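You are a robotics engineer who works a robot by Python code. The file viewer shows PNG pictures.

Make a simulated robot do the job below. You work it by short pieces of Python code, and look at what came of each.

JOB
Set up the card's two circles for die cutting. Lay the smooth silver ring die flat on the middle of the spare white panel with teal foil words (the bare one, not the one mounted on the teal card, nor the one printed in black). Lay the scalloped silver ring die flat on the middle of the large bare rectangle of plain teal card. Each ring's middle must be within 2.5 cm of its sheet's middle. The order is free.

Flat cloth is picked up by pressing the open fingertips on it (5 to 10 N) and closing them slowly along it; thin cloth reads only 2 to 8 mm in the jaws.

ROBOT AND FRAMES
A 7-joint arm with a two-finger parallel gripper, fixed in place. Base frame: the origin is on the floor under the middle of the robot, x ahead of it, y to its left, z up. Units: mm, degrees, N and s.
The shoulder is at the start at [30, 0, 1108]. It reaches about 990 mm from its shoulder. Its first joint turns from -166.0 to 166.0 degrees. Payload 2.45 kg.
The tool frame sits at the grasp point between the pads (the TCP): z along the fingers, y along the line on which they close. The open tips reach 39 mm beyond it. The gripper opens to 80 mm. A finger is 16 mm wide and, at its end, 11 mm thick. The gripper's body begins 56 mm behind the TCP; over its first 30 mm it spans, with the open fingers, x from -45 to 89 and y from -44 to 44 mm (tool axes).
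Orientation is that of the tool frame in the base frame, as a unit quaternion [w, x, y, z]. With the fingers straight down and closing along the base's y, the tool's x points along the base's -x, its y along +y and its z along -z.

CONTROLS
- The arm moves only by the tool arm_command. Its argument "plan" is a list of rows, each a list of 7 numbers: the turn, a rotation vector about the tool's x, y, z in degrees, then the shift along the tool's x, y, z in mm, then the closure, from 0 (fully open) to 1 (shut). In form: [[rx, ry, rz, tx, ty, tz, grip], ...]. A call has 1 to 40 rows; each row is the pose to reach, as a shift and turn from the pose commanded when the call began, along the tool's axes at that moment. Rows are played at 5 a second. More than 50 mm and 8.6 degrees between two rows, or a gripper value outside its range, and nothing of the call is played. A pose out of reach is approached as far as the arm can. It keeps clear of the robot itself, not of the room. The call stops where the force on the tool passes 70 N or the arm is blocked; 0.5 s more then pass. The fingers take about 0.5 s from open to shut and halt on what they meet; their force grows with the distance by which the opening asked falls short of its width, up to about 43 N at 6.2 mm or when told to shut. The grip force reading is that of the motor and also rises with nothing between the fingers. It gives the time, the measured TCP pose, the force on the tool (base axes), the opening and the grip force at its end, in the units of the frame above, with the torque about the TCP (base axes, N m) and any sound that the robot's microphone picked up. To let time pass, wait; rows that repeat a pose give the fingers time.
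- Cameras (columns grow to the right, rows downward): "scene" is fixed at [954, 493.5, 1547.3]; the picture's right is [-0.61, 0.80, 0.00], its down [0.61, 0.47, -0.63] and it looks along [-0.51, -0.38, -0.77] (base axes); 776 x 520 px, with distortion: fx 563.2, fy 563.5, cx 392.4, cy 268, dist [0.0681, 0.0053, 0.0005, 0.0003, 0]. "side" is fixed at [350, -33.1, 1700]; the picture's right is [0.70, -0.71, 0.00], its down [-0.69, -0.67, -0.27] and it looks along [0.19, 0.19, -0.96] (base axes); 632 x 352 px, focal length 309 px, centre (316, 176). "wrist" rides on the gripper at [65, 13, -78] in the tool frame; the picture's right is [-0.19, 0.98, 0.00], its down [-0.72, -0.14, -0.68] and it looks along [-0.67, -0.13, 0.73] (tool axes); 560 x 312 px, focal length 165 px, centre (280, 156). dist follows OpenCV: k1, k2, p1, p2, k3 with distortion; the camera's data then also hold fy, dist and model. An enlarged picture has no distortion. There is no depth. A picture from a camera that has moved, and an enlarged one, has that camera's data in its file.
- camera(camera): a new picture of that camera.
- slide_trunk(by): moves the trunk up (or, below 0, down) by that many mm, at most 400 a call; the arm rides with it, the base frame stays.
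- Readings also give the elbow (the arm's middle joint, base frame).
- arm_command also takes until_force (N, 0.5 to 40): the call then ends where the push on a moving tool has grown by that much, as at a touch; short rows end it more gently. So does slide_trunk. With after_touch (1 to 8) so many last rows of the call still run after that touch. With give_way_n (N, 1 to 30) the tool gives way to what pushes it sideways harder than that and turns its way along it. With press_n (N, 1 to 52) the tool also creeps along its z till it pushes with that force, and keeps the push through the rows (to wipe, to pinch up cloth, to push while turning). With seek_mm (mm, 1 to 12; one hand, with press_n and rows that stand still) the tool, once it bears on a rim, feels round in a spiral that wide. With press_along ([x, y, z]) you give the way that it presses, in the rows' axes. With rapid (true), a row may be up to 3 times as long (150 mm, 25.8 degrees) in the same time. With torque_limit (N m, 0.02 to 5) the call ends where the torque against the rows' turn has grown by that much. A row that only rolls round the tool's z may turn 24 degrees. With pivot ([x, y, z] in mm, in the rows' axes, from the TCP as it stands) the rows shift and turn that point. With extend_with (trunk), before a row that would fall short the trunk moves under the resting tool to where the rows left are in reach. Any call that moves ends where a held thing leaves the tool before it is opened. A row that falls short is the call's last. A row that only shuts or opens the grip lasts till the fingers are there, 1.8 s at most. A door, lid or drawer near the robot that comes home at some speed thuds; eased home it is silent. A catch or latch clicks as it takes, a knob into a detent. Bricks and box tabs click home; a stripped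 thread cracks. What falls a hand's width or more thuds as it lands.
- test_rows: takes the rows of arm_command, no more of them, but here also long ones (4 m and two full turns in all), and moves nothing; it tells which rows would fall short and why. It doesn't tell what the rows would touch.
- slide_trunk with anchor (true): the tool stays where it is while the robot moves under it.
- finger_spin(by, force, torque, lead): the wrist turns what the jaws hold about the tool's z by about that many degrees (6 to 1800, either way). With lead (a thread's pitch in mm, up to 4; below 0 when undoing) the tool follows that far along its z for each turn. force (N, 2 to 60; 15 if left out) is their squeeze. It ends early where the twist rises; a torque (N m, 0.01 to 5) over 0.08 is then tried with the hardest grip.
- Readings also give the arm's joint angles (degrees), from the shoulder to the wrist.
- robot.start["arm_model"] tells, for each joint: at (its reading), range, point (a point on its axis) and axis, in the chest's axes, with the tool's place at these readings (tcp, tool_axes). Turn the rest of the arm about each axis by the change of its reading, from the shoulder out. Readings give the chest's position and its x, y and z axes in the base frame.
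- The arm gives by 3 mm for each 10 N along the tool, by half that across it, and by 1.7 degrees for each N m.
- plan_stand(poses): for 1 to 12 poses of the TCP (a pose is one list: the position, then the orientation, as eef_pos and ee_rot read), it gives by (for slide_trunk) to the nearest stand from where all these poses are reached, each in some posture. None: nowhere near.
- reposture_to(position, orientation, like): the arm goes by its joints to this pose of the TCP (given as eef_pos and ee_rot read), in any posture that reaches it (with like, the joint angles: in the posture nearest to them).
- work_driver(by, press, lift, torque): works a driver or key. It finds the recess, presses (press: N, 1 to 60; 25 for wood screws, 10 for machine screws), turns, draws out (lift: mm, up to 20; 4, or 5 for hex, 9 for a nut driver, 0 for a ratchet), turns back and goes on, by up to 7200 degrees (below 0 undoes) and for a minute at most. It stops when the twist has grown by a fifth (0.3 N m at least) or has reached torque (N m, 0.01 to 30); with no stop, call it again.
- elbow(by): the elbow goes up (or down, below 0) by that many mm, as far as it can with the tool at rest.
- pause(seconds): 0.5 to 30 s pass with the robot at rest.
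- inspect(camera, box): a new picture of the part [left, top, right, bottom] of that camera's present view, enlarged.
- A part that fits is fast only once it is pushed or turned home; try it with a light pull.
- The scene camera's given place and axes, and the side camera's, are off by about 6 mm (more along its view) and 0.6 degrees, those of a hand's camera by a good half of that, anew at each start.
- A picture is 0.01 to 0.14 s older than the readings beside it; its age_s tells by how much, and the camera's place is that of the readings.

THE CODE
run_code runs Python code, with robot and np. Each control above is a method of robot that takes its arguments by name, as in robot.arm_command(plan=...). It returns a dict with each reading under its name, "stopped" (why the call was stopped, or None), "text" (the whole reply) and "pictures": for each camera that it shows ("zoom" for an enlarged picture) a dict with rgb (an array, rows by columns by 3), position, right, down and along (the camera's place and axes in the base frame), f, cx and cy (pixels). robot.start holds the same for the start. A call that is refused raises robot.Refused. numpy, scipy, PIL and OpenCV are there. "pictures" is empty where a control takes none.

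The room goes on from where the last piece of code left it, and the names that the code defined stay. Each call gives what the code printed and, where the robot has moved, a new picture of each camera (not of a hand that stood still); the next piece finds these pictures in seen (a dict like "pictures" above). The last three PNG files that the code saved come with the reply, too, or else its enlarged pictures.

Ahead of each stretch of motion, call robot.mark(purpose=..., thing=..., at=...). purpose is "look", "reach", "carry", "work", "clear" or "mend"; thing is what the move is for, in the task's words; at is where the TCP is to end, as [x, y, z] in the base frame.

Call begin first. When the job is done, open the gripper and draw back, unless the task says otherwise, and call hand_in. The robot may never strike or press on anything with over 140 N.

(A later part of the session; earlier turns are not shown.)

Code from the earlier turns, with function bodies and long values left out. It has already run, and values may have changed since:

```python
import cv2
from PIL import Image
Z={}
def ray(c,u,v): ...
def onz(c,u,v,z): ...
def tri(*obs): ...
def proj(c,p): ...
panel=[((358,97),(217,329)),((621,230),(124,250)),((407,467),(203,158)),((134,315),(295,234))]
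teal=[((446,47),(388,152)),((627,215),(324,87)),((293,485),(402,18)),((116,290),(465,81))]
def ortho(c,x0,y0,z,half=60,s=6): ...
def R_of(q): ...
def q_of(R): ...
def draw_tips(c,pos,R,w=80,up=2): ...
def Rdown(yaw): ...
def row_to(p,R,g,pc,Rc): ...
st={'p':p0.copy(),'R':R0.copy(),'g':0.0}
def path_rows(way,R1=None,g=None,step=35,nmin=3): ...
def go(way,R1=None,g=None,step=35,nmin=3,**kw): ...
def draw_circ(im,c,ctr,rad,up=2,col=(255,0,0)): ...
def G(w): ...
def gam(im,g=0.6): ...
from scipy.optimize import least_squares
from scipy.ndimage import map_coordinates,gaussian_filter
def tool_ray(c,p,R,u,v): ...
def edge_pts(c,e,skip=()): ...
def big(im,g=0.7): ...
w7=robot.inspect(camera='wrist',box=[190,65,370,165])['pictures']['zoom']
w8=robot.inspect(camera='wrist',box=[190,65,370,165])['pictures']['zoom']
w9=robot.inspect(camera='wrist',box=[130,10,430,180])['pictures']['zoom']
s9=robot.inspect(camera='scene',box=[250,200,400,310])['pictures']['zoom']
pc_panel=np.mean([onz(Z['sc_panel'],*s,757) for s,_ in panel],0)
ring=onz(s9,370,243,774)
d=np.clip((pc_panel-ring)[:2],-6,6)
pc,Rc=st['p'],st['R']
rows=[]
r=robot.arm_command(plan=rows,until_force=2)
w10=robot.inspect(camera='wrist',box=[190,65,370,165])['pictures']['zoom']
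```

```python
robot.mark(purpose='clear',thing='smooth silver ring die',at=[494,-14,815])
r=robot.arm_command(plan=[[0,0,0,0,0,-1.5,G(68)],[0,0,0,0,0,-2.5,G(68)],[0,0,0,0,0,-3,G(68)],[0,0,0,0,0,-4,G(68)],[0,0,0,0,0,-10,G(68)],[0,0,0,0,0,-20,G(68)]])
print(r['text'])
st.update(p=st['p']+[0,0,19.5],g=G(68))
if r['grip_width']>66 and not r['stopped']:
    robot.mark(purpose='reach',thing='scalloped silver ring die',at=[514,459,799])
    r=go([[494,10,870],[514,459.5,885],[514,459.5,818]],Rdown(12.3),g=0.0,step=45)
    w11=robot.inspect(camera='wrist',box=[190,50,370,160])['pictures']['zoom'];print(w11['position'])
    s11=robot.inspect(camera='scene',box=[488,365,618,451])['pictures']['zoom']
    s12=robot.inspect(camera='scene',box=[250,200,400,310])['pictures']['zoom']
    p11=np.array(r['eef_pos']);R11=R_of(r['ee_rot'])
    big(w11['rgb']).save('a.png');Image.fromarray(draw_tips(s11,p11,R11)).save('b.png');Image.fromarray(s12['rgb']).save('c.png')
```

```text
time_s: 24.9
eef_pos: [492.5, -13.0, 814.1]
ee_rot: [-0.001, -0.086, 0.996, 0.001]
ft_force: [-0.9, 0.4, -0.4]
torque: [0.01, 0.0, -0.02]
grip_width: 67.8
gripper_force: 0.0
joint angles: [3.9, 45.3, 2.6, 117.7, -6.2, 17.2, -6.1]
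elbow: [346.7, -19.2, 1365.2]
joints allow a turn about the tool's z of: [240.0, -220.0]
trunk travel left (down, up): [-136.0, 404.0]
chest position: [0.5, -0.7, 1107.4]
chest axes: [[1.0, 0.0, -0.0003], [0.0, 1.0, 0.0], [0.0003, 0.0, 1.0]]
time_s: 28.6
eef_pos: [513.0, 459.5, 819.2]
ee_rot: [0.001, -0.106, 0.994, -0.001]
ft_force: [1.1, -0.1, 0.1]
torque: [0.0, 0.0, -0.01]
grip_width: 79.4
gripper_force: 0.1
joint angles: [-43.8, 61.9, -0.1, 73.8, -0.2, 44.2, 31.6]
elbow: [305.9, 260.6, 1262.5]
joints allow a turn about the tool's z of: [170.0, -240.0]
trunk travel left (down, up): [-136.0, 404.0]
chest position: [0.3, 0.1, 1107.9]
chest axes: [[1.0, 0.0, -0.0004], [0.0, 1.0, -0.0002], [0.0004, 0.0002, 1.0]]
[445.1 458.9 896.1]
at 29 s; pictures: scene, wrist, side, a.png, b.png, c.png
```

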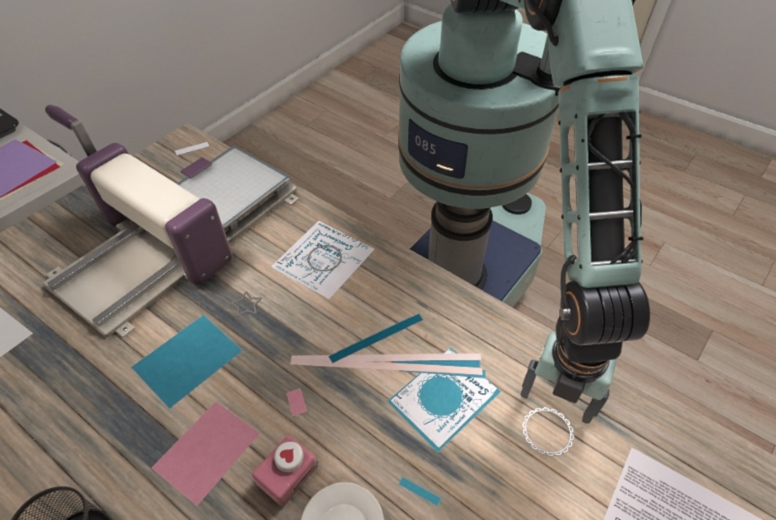

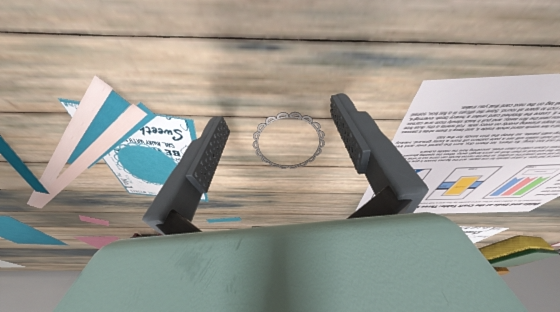

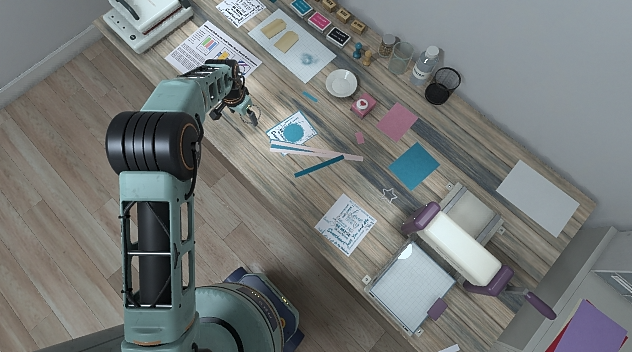

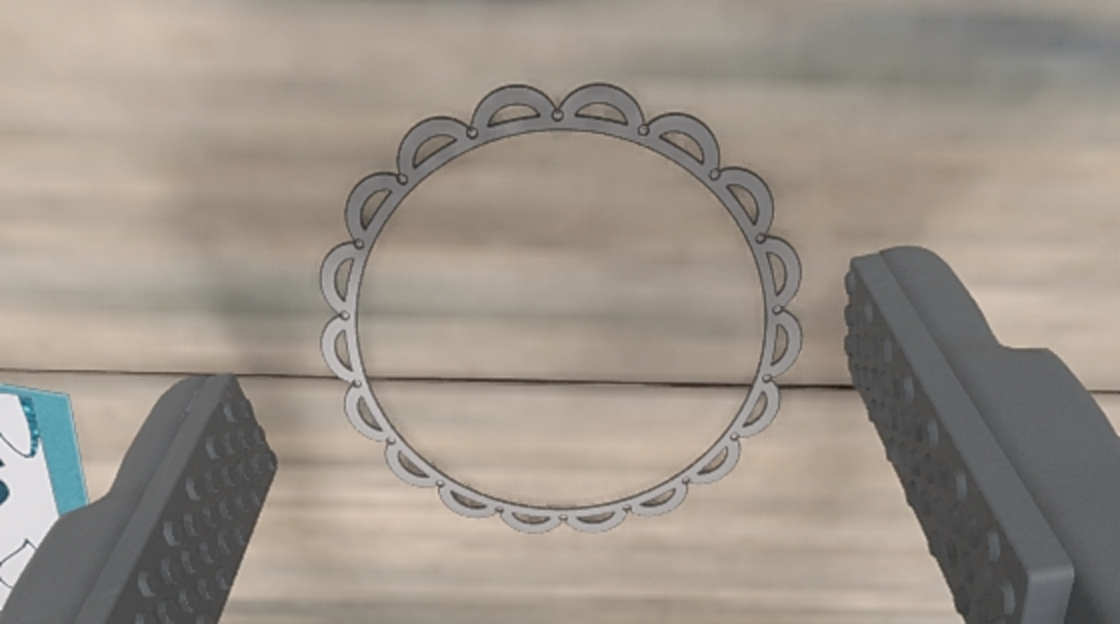

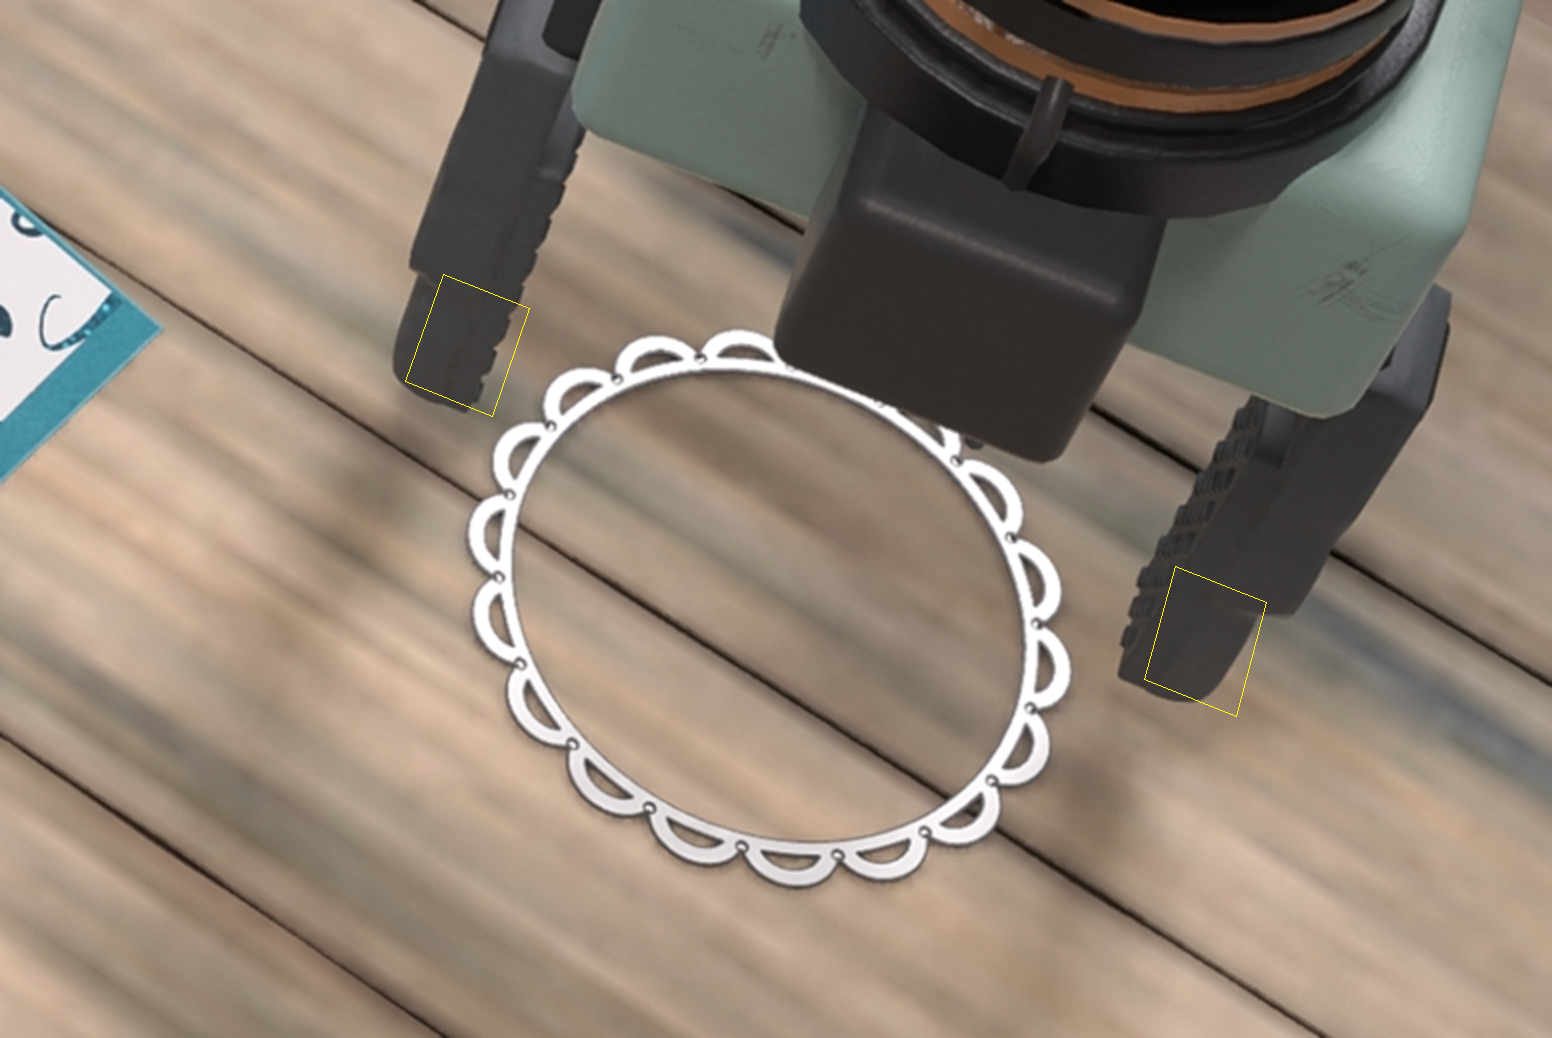

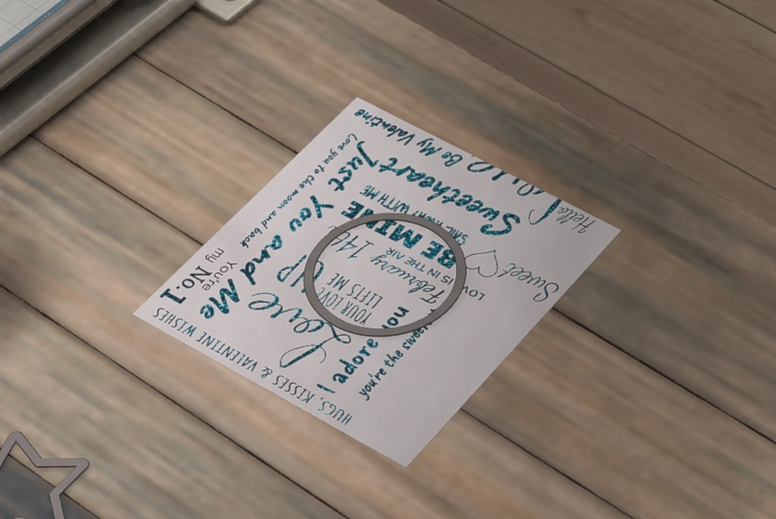

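```python
w12=robot.inspect(camera='wrist',box=[190,80,380,186])['pictures']['zoom'];print(w12['position'])
rr=robot.inspect(camera='scene',box=[483,380,613,466]);s13=rr['pictures']['zoom'];print(rr['text'])
import time
time.sleep(1.5)
s14=robot.inspect(camera='scene',box=[483,380,613,466])['pictures']['zoom']
print(np.abs(s14['rgb'].astype(int)-s13['rgb']).mean(),np.abs(gaussian_filter(s14['rgb'].mean(2)-s13['rgb'].mean(2),2)).max())
big(w12['rgb']).save('a.png');Image.fromarray(np.vstack([s13['rgb'],s14['rgb']])).save('b.png')
Image.fromarray(np.hstack([ortho(c,528,460,757,60,4) for c in (Z['sc_scal'],s11,s14)])).save('c.png')
```

```text
[445.2 458.6 895.9]
6.06 times; it has an f, cx and cy of its own
0.805913102781585 0.7652347261866004
at 29 s; pictures: a.png, b.png, c.png
```

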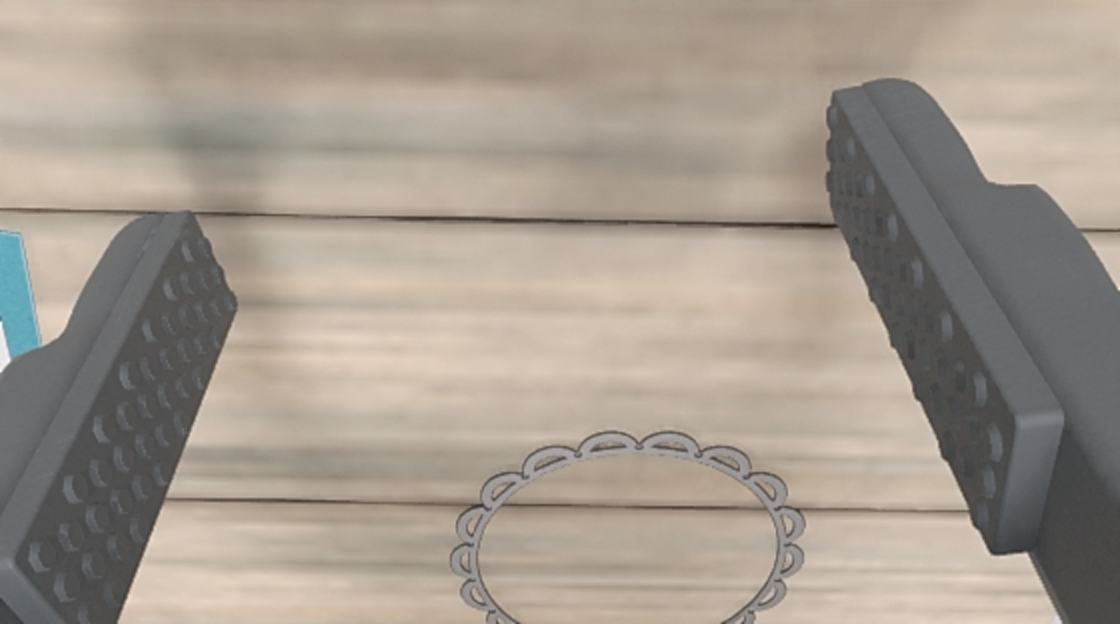

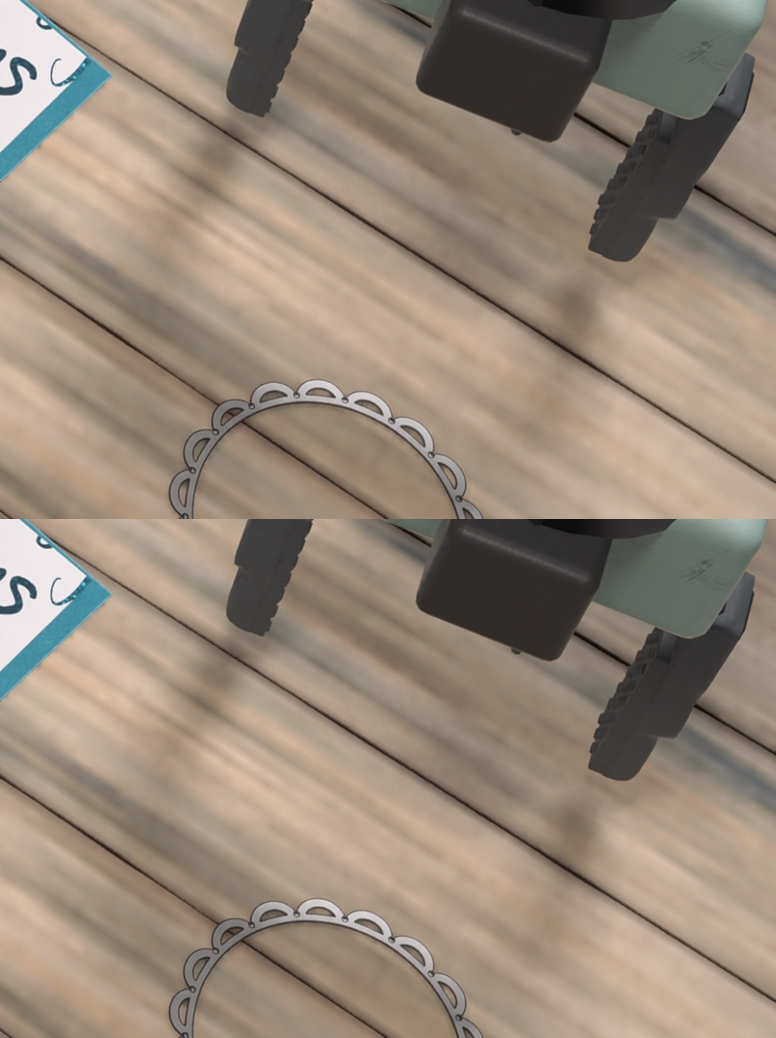

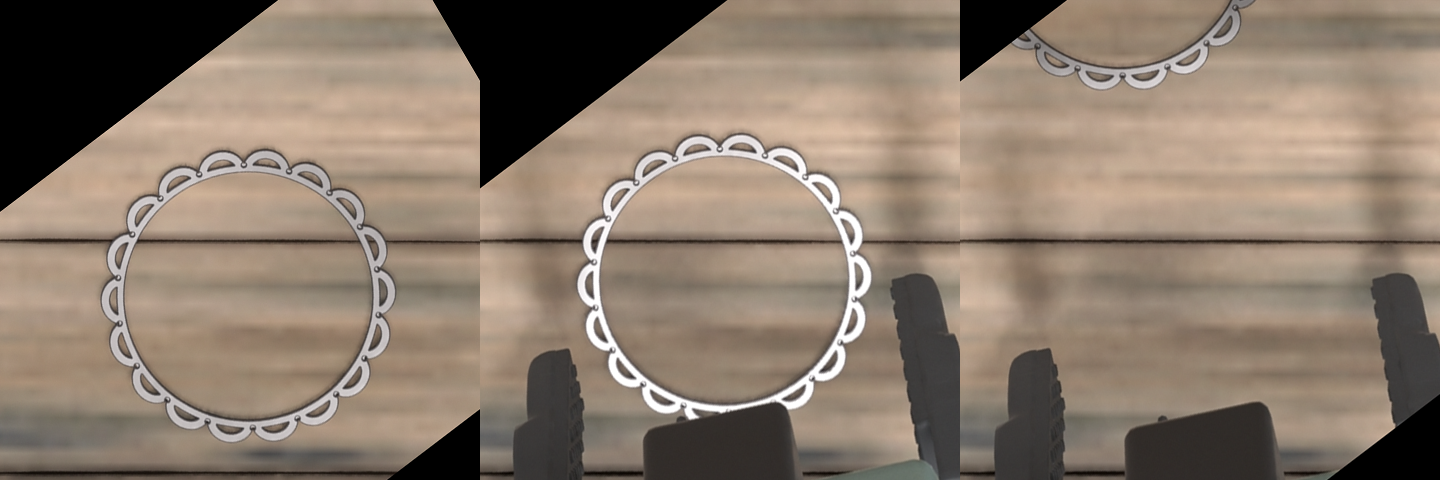

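```python
w13=robot.inspect(camera='wrist',box=[245,143,345,199])['pictures']['zoom']
s15=robot.inspect(camera='scene',box=[475,425,605,511])['pictures']['zoom']
full=robot.camera(camera='scene')['pictures']['scene']
Image.fromarray(full['rgb']).save('a.png')
Image.fromarray(np.hstack([ortho(s15,602,481,757,50,7),ortho(w13,602,481,763.7,50,7)])).save('b.png')
big(w13['rgb']).save('c.png')
```

```text
at 29 s; pictures: a.png, b.png, c.png
```

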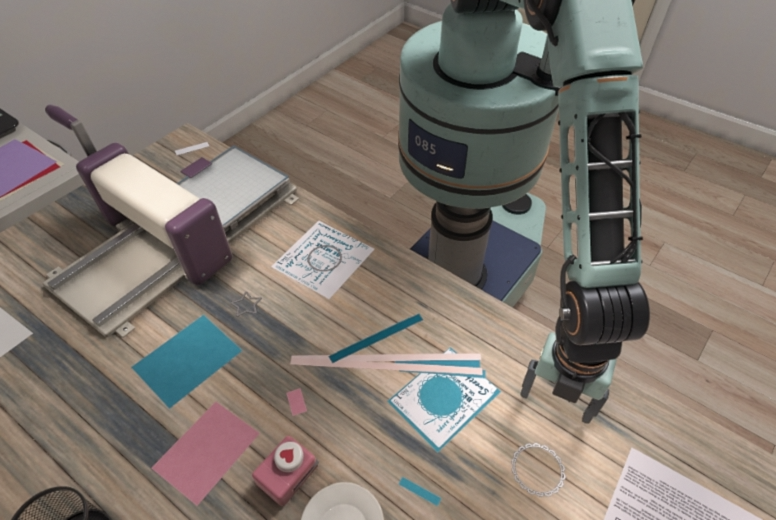

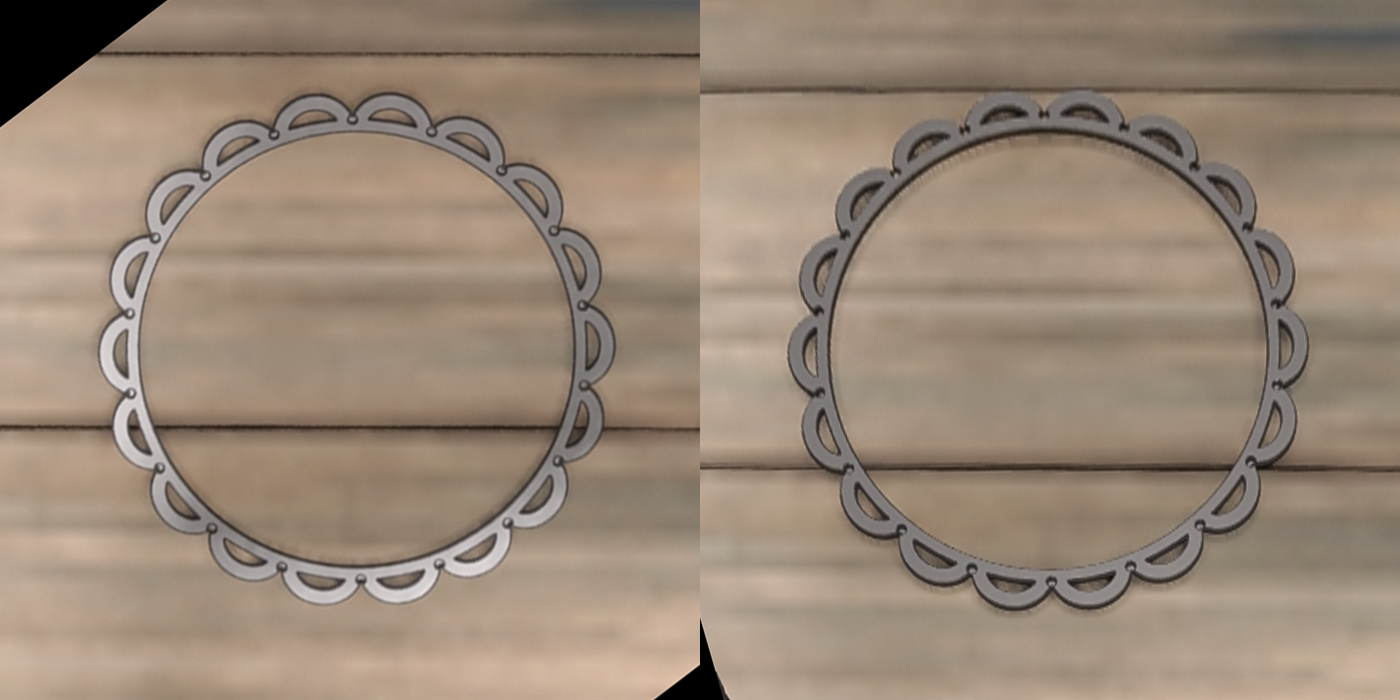

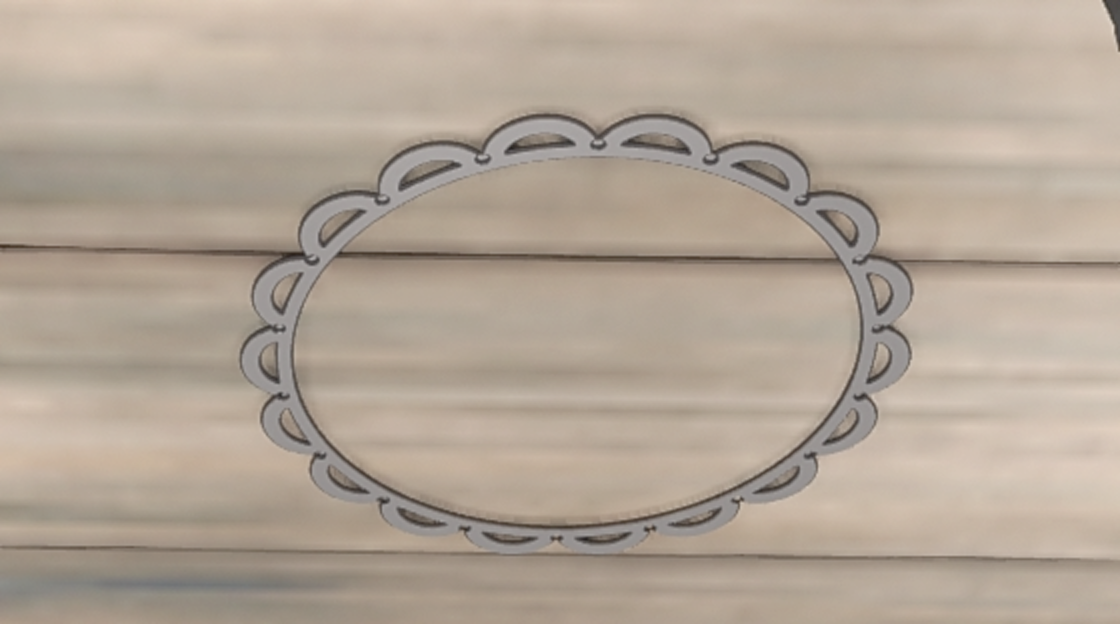

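```python
print(w13['age_s'],s15['age_s'])
r=robot.pause(seconds=0.5);print(r['text'])
w13=robot.inspect(camera='wrist',box=[245,143,345,199])['pictures']['zoom']
s15=robot.inspect(camera='scene',box=[470,430,600,516])['pictures']['zoom']
Image.fromarray(np.hstack([ortho(s15,602,481,757,70,5),ortho(w13,602,481,763.7,70,5)])).save('b.png')
```

```text
0.032 0.084
time_s: 29.7
eef_pos: [513.6, 459.9, 818.2]
ee_rot: [0.001, -0.106, 0.994, 0.0]
ft_force: [0.4, -0.7, 0.1]
mean force: [0.05, -0.03, 0.04]
torque: [-0.01, 0.01, 0.0]
grip_width: 79.4
gripper_force: 0.0
joint angles: [-43.7, 62.0, -0.1, 73.7, -0.2, 44.1, 31.6]
elbow: [302.6, 260.6, 1265.1]
trunk travel left (down, up): [-136.0, 404.0]
chest position: [0.3, 0.0, 1107.9]
chest axes: [[1.0, 0.0, -0.0003], [0.0, 1.0, -0.0002], [0.0003, 0.0002, 1.0]]
at 30 s; pictures: scene, wrist, side, b.png
```

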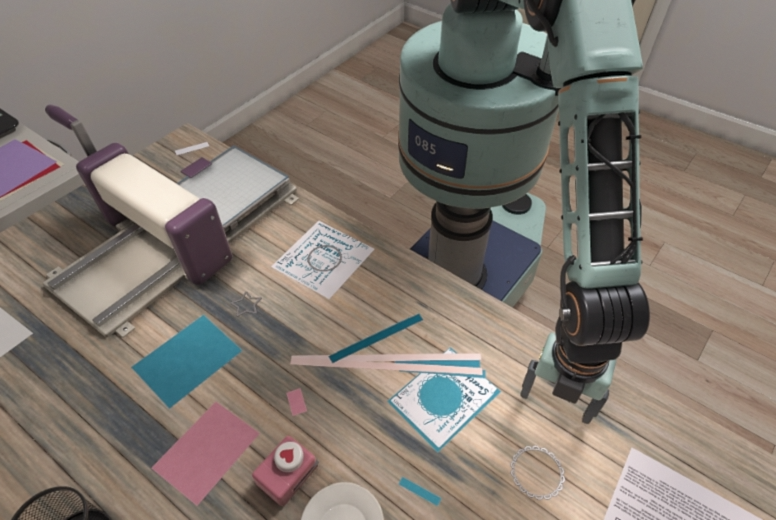

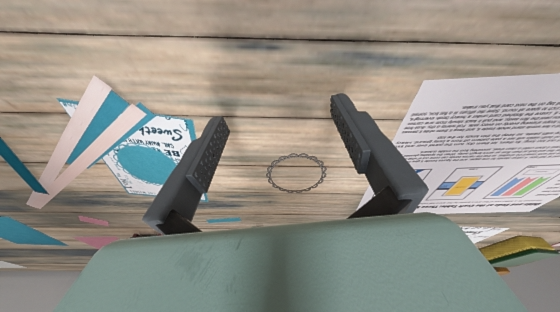

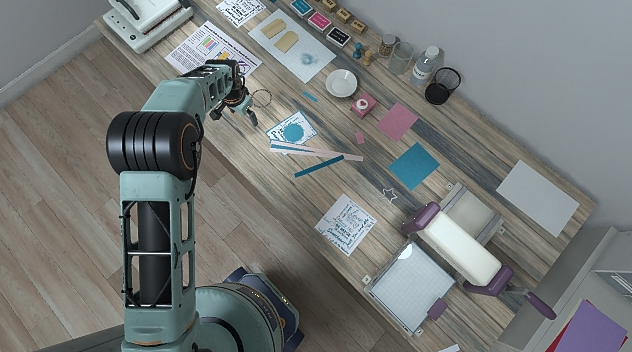

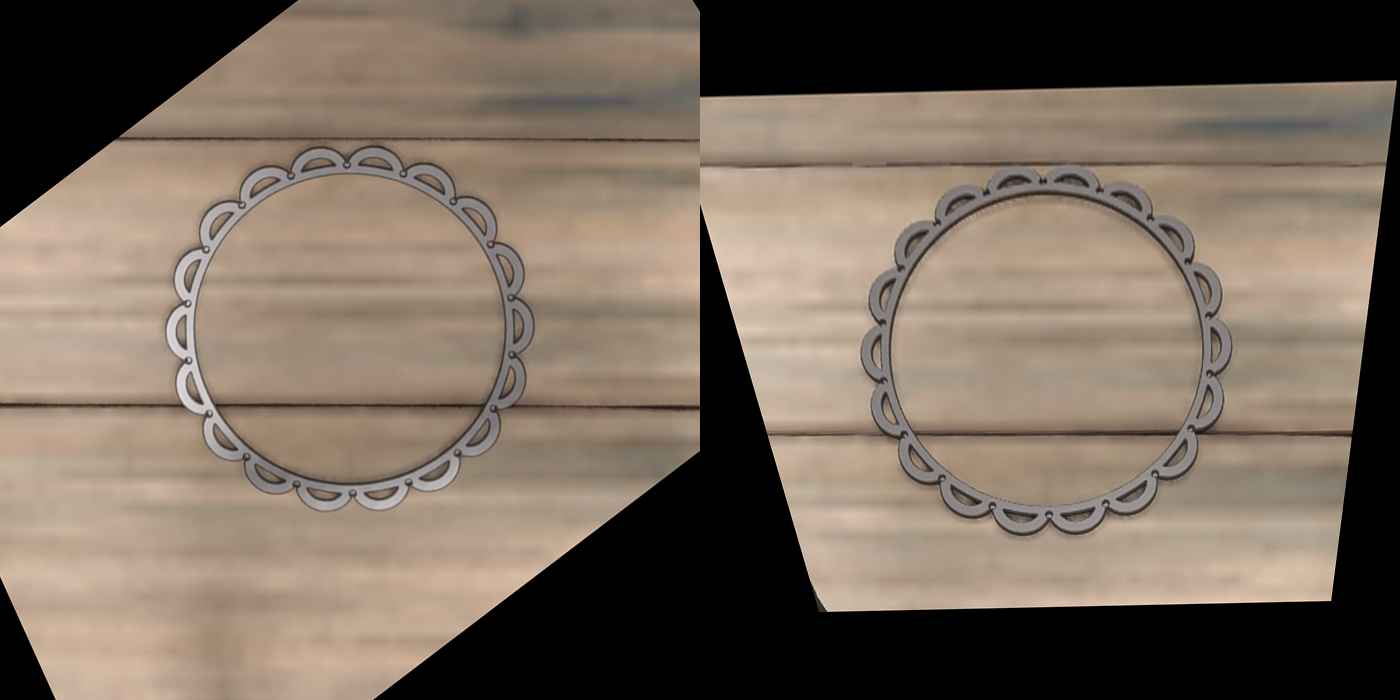

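```python
robot.mark(purpose='reach',thing='scalloped silver ring die',at=[605,483,799])
st['p']=np.array([513.4,459.7,818.5])
r=go([[590,480,822],[605.3,483.5,810]],Rdown(11),step=35)
w14=robot.inspect(camera='wrist',box=[190,55,370,160])['pictures']['zoom'];print(w14['position'])
s16=robot.inspect(camera='scene',box=[475,425,605,511])['pictures']['zoom']
p14=np.array(r['eef_pos']);R14=R_of(r['ee_rot'])
# where a gripped ring's centre lies, relative to the wrist camera
E7=edge_pts(w7,(270,154,134.5,120.5),((0,25),(335,360),(145,180)))
s=least_squares(lambda x:[np.linalg.norm(onz(w7,u,v,x[2])[:2]-x[:2])-31.7 for u,v in E7],[664,402,760],loss='soft_l1',f_scale=.1)
def camR(c): return np.array([c['right'],c['down'],c['along']]).T
gc=camR(w7).T@(s.x-w7['position']);print(s.x,gc)
jaw=w14['position']+camR(w14)@gc;print('jaw',jaw)
o=ortho(w14,jaw[0],jaw[1],s.x[2],50,8).copy()
for sg in(-1,1):
    P=[R14@np.array([x,sg*(40+y),0]) for x,y in((-8,0),(8,0),(8,8),(-8,8))]
    cv2.polylines(o,[np.array([[(50-p[1])*8,(50-p[0])*8] for p in P]).astype(np.int32)],True,(255,0,0),1)
cv2.circle(o,(400,400),int(37*8),(0,255,0),1);cv2.circle(o,(400,400),2,(255,0,0),-1)
Image.fromarray(o).save('a.png');big(w14['rgb']).save('b.png');Image.fromarray(draw_tips(s16,p14,R14)).save('c.png')
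```

```text
time_s: 31.6
eef_pos: [606.6, 484.0, 810.1]
ee_rot: [-0.001, -0.094, 0.996, -0.001]
ft_force: [-0.1, -0.1, 0.0]
torque: [0.02, 0.03, -0.01]
grip_width: 79.4
gripper_force: 0.0
joint angles: [-40.1, 77.3, -0.2, 41.3, 0.0, 61.6, 29.3]
elbow: [341.1, 258.6, 1158.9]
joints allow a turn about the tool's z of: [150.0, -210.0]
trunk travel left (down, up): [-136.0, 404.0]
chest position: [0.2, 0.0, 1107.9]
chest axes: [[1.0, 0.0, -0.0003], [0.0, 1.0, -0.0002], [0.0003, 0.0002, 1.0]]
[538.6 484.4 887.2]
[663.86 398.9  764.02] [ -2.14 -25.46 121.76]
jaw [602.79 481.54 780.67]
at 32 s; pictures: scene, wrist, side, a.png, b.png, c.png
```

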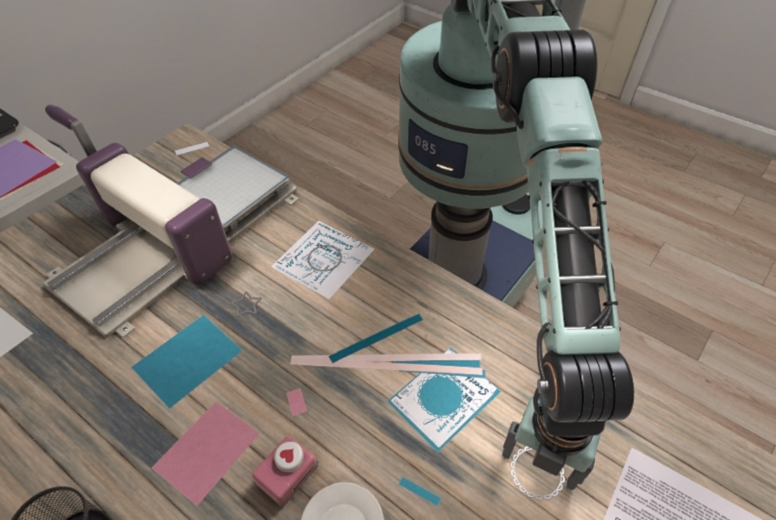

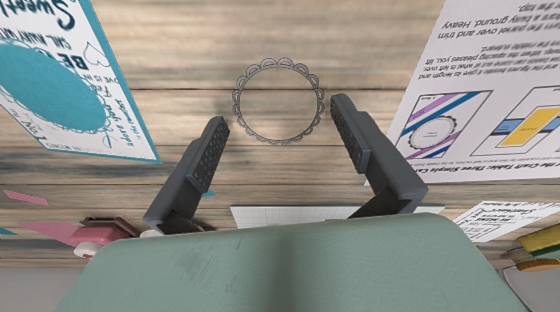

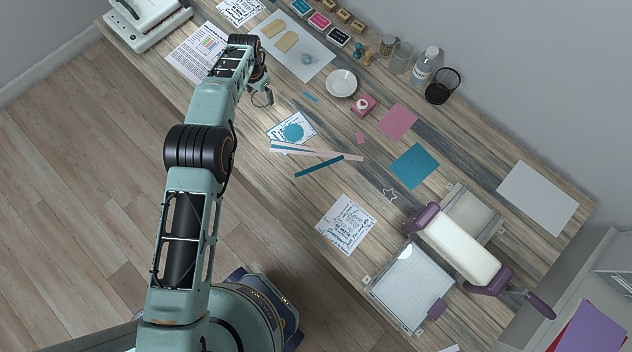

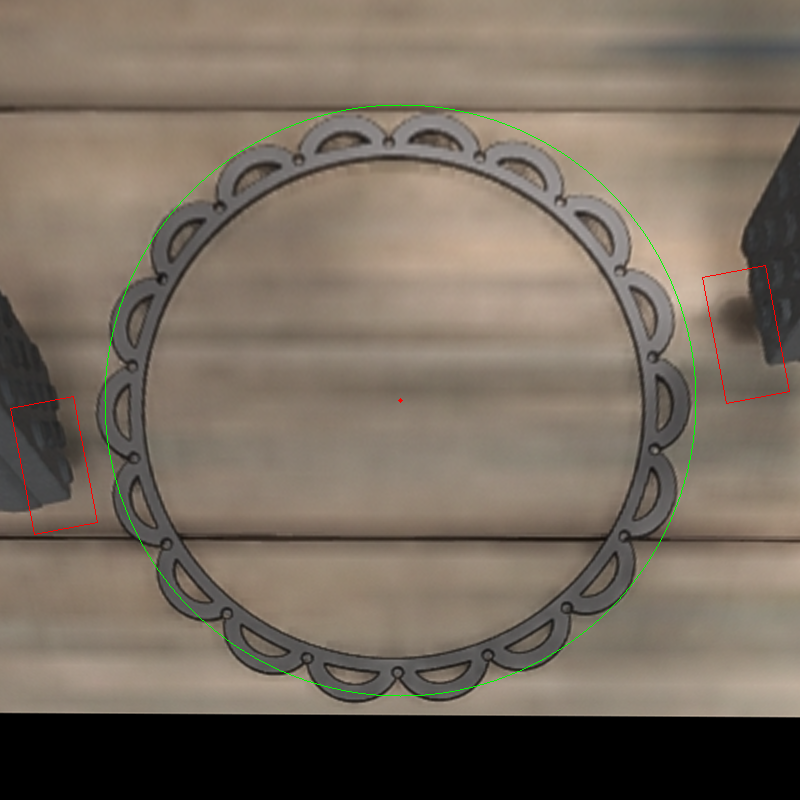

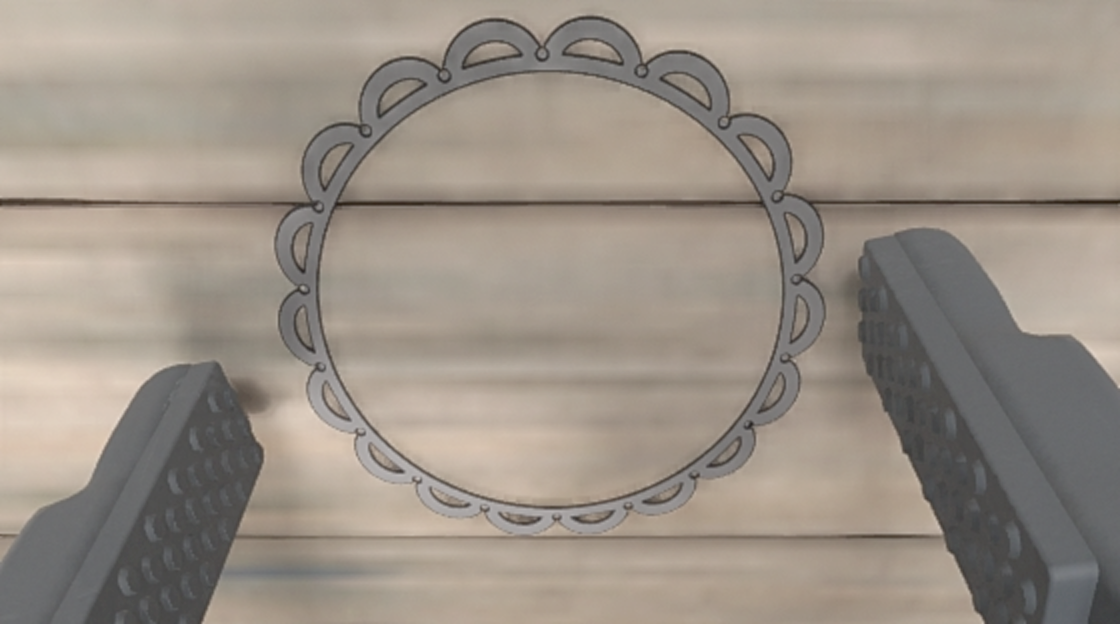

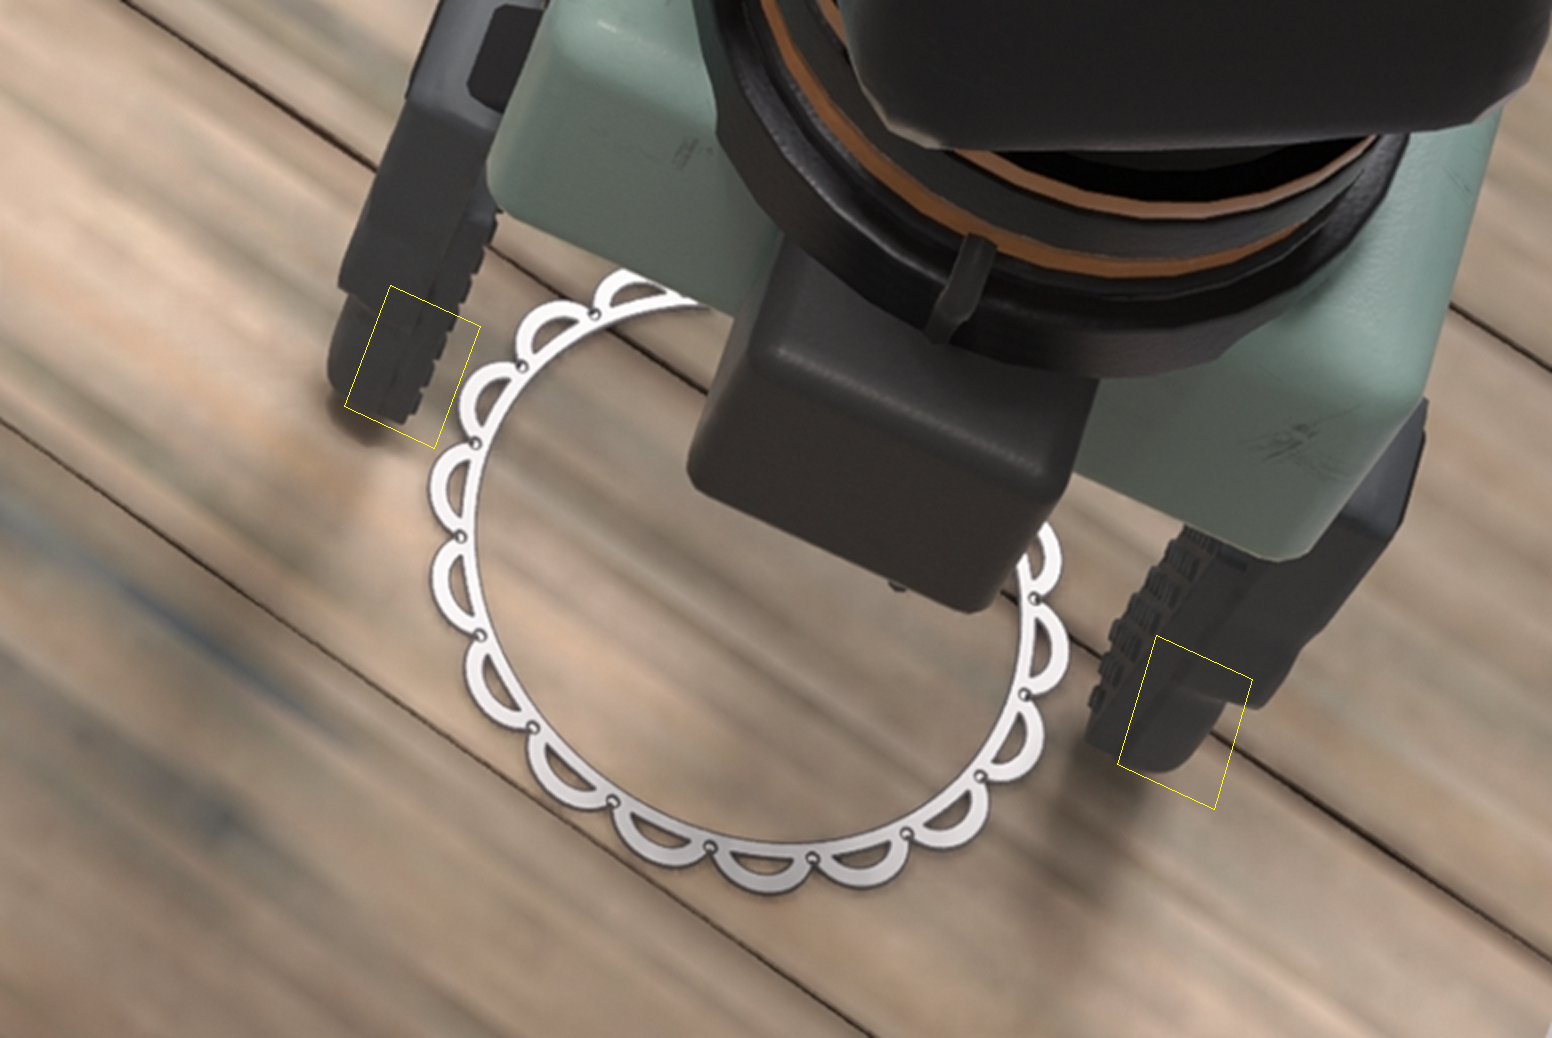

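```python
pc,Rc=st['p'],st['R']
rows=[[float(x) for x in row_to(pc+[-0.9,0.8,-dz],Rc,0.0,pc,Rc)] for dz in (4,8,11.5,14,15.8)]
r=robot.arm_command(plan=rows);print(r['text'])
st['p']=pc+[-0.9,0.8,-15.8]
w15=robot.inspect(camera='wrist',box=[185,58,375,164])['pictures']['zoom'];print(w15['position'])
s17=robot.inspect(camera='scene',box=[475,425,605,511])['pictures']['zoom']
big(w15['rgb']).save('a.png');big(s17['rgb']).save('b.png')
```

```text
time_s: 33.0
eef_pos: [604.5, 483.6, 797.4]
ee_rot: [0.0, -0.094, 0.996, 0.0]
ft_force: [-2.8, -2.5, 8.4]
torque: [-0.06, 0.08, -0.05]
grip_width: 78.3
gripper_force: 0.1
joint angles: [-40.1, 78.7, 0.0, 40.3, 0.0, 61.1, 29.2]
elbow: [339.6, 259.7, 1148.9]
joints allow a turn about the tool's z of: [150.0, -210.0]
trunk travel left (down, up): [-136.0, 404.0]
chest position: [0.2, 0.7, 1107.0]
chest axes: [[1.0, 0.0, 0.0003], [0.0, 1.0, 0.0003], [-0.0003, -0.0003, 1.0]]
[538.7 484.4 875.6]
at 33 s; pictures: scene, wrist, side, a.png, b.png
```

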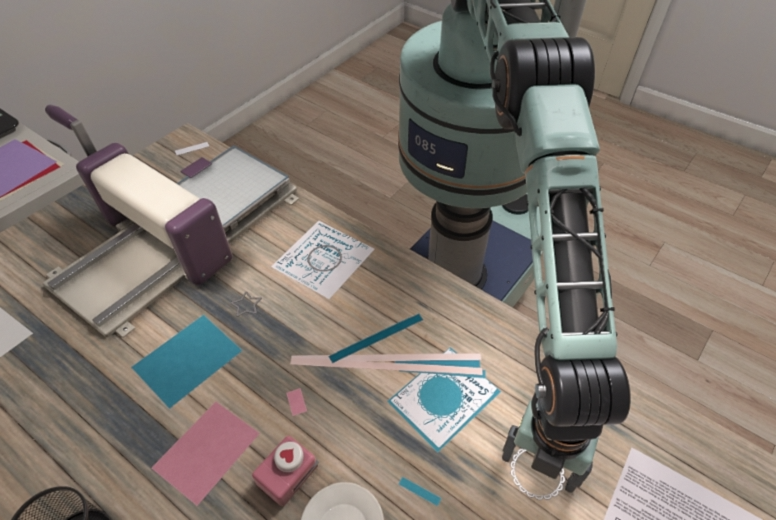

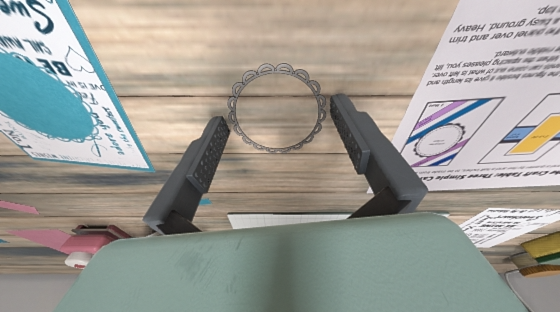

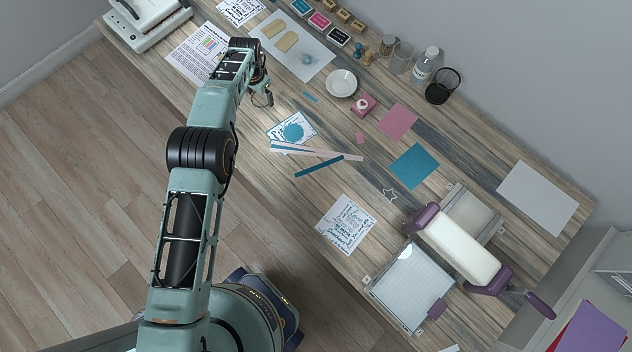

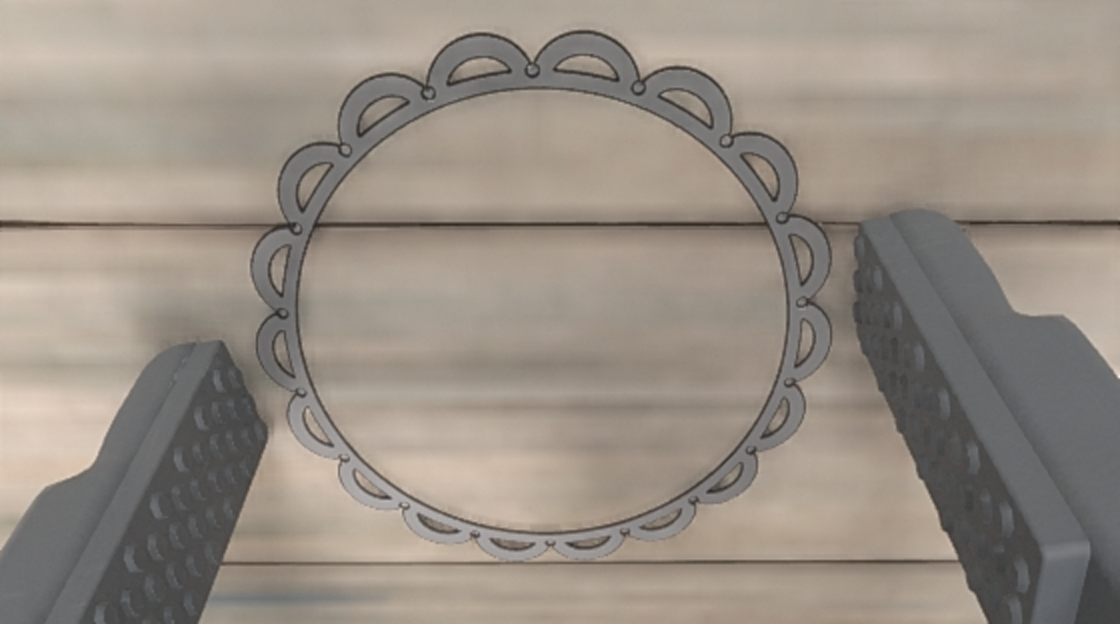

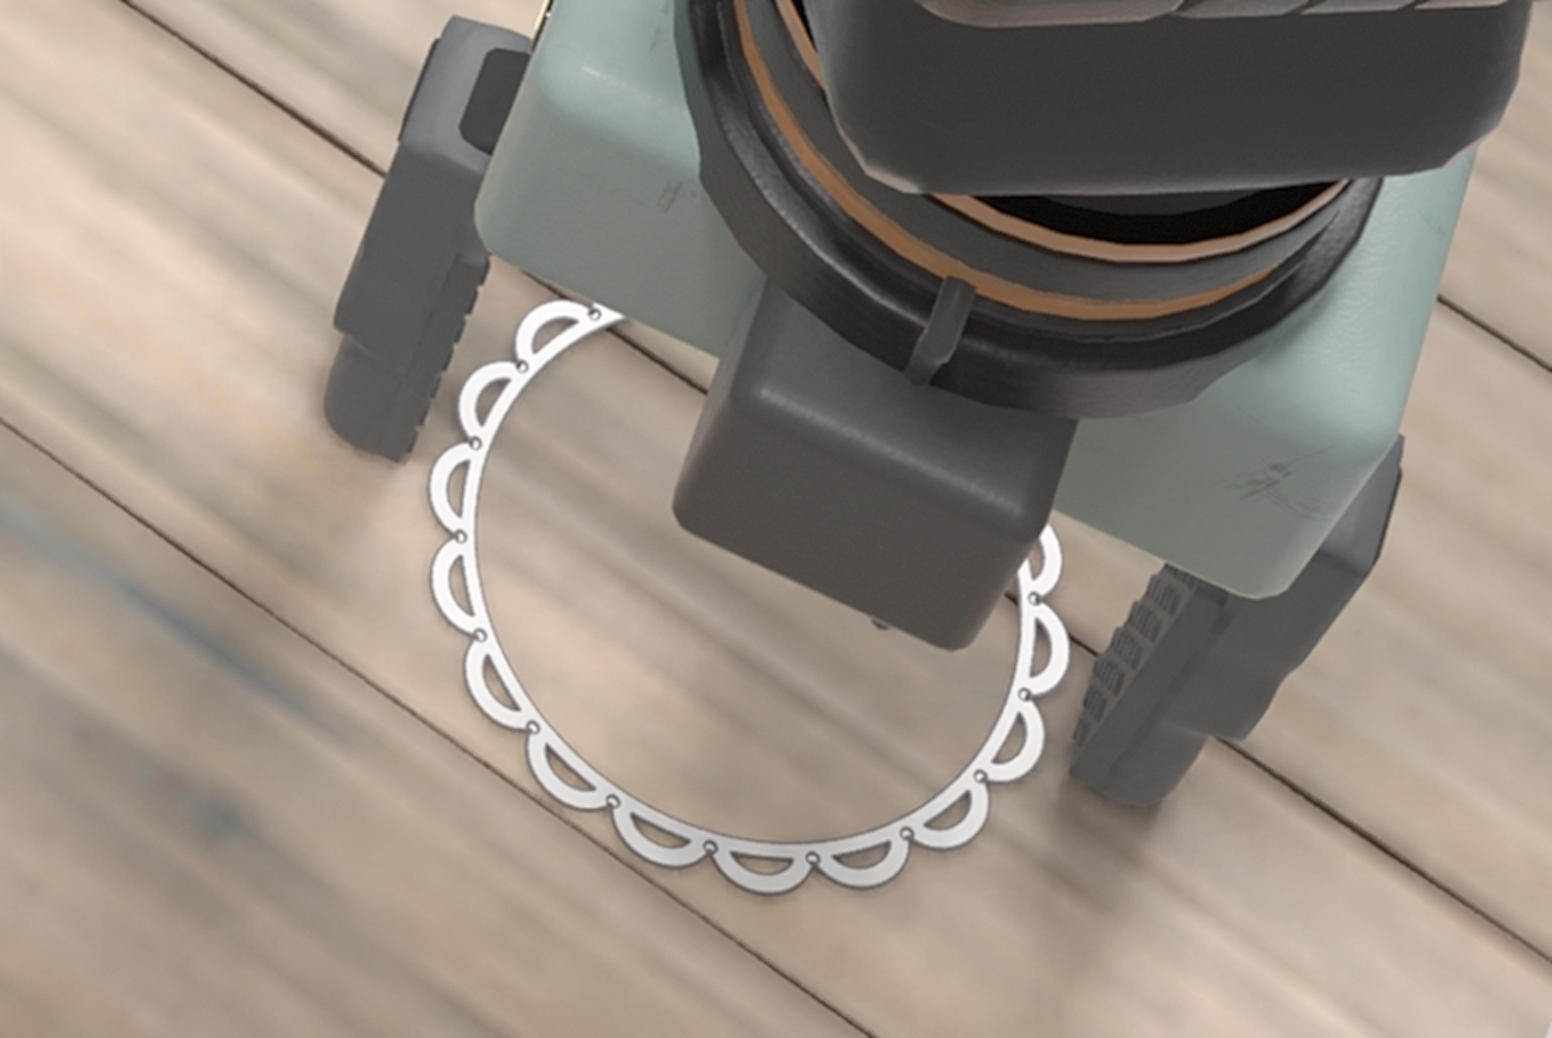

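```python
r=robot.arm_command(plan=[[0,0,0,0,0,0.4,G(76)],[0,0,0,0,0,0.9,G(72.3)],[0,0,0,0,0,1.4,G(68.7)],[0,0,0,0,0,1.4,G(68.7)],[0,0,0,0,0,1.4,G(68.7)]])
print(r['text']);st.update(p=st['p']+[0,0,-1.4],g=G(68.7))
w16=robot.inspect(camera='wrist',box=[185,58,375,164])['pictures']['zoom'];print(w16['position'])
big(w16['rgb']).save('a.png')
pc_teal=np.mean([onz(Z['sc_teal'],*s_,757) for s_,_ in teal],0);print(pc_teal)
```

```text
time_s: 34.4
eef_pos: [606.3, 484.0, 796.3]
ee_rot: [0.0, -0.094, 0.996, 0.0]
ft_force: [-2.8, -1.8, 8.8]
mean force: [-1.52, -1.26, 9.04]
torque: [-0.04, 0.11, 0.02]
grip_width: 73.8
gripper_force: 25.4
joint angles: [-40.1, 78.9, 0.0, 40.1, 0.0, 61.0, 29.2]
elbow: [339.9, 260.4, 1146.6]
joints allow a turn about the tool's z of: [150.0, -210.0]
trunk travel left (down, up): [-136.0, 404.0]
chest position: [0.2, 0.7, 1107.0]
chest axes: [[1.0, 0.0, 0.0003], [0.0, 1.0, 0.0003], [-0.0003, -0.0003, 1.0]]
[539.1 484.5 873.8]
[782.61 -46.15 757.  ]
at 34 s; pictures: scene, wrist, side, a.png
```

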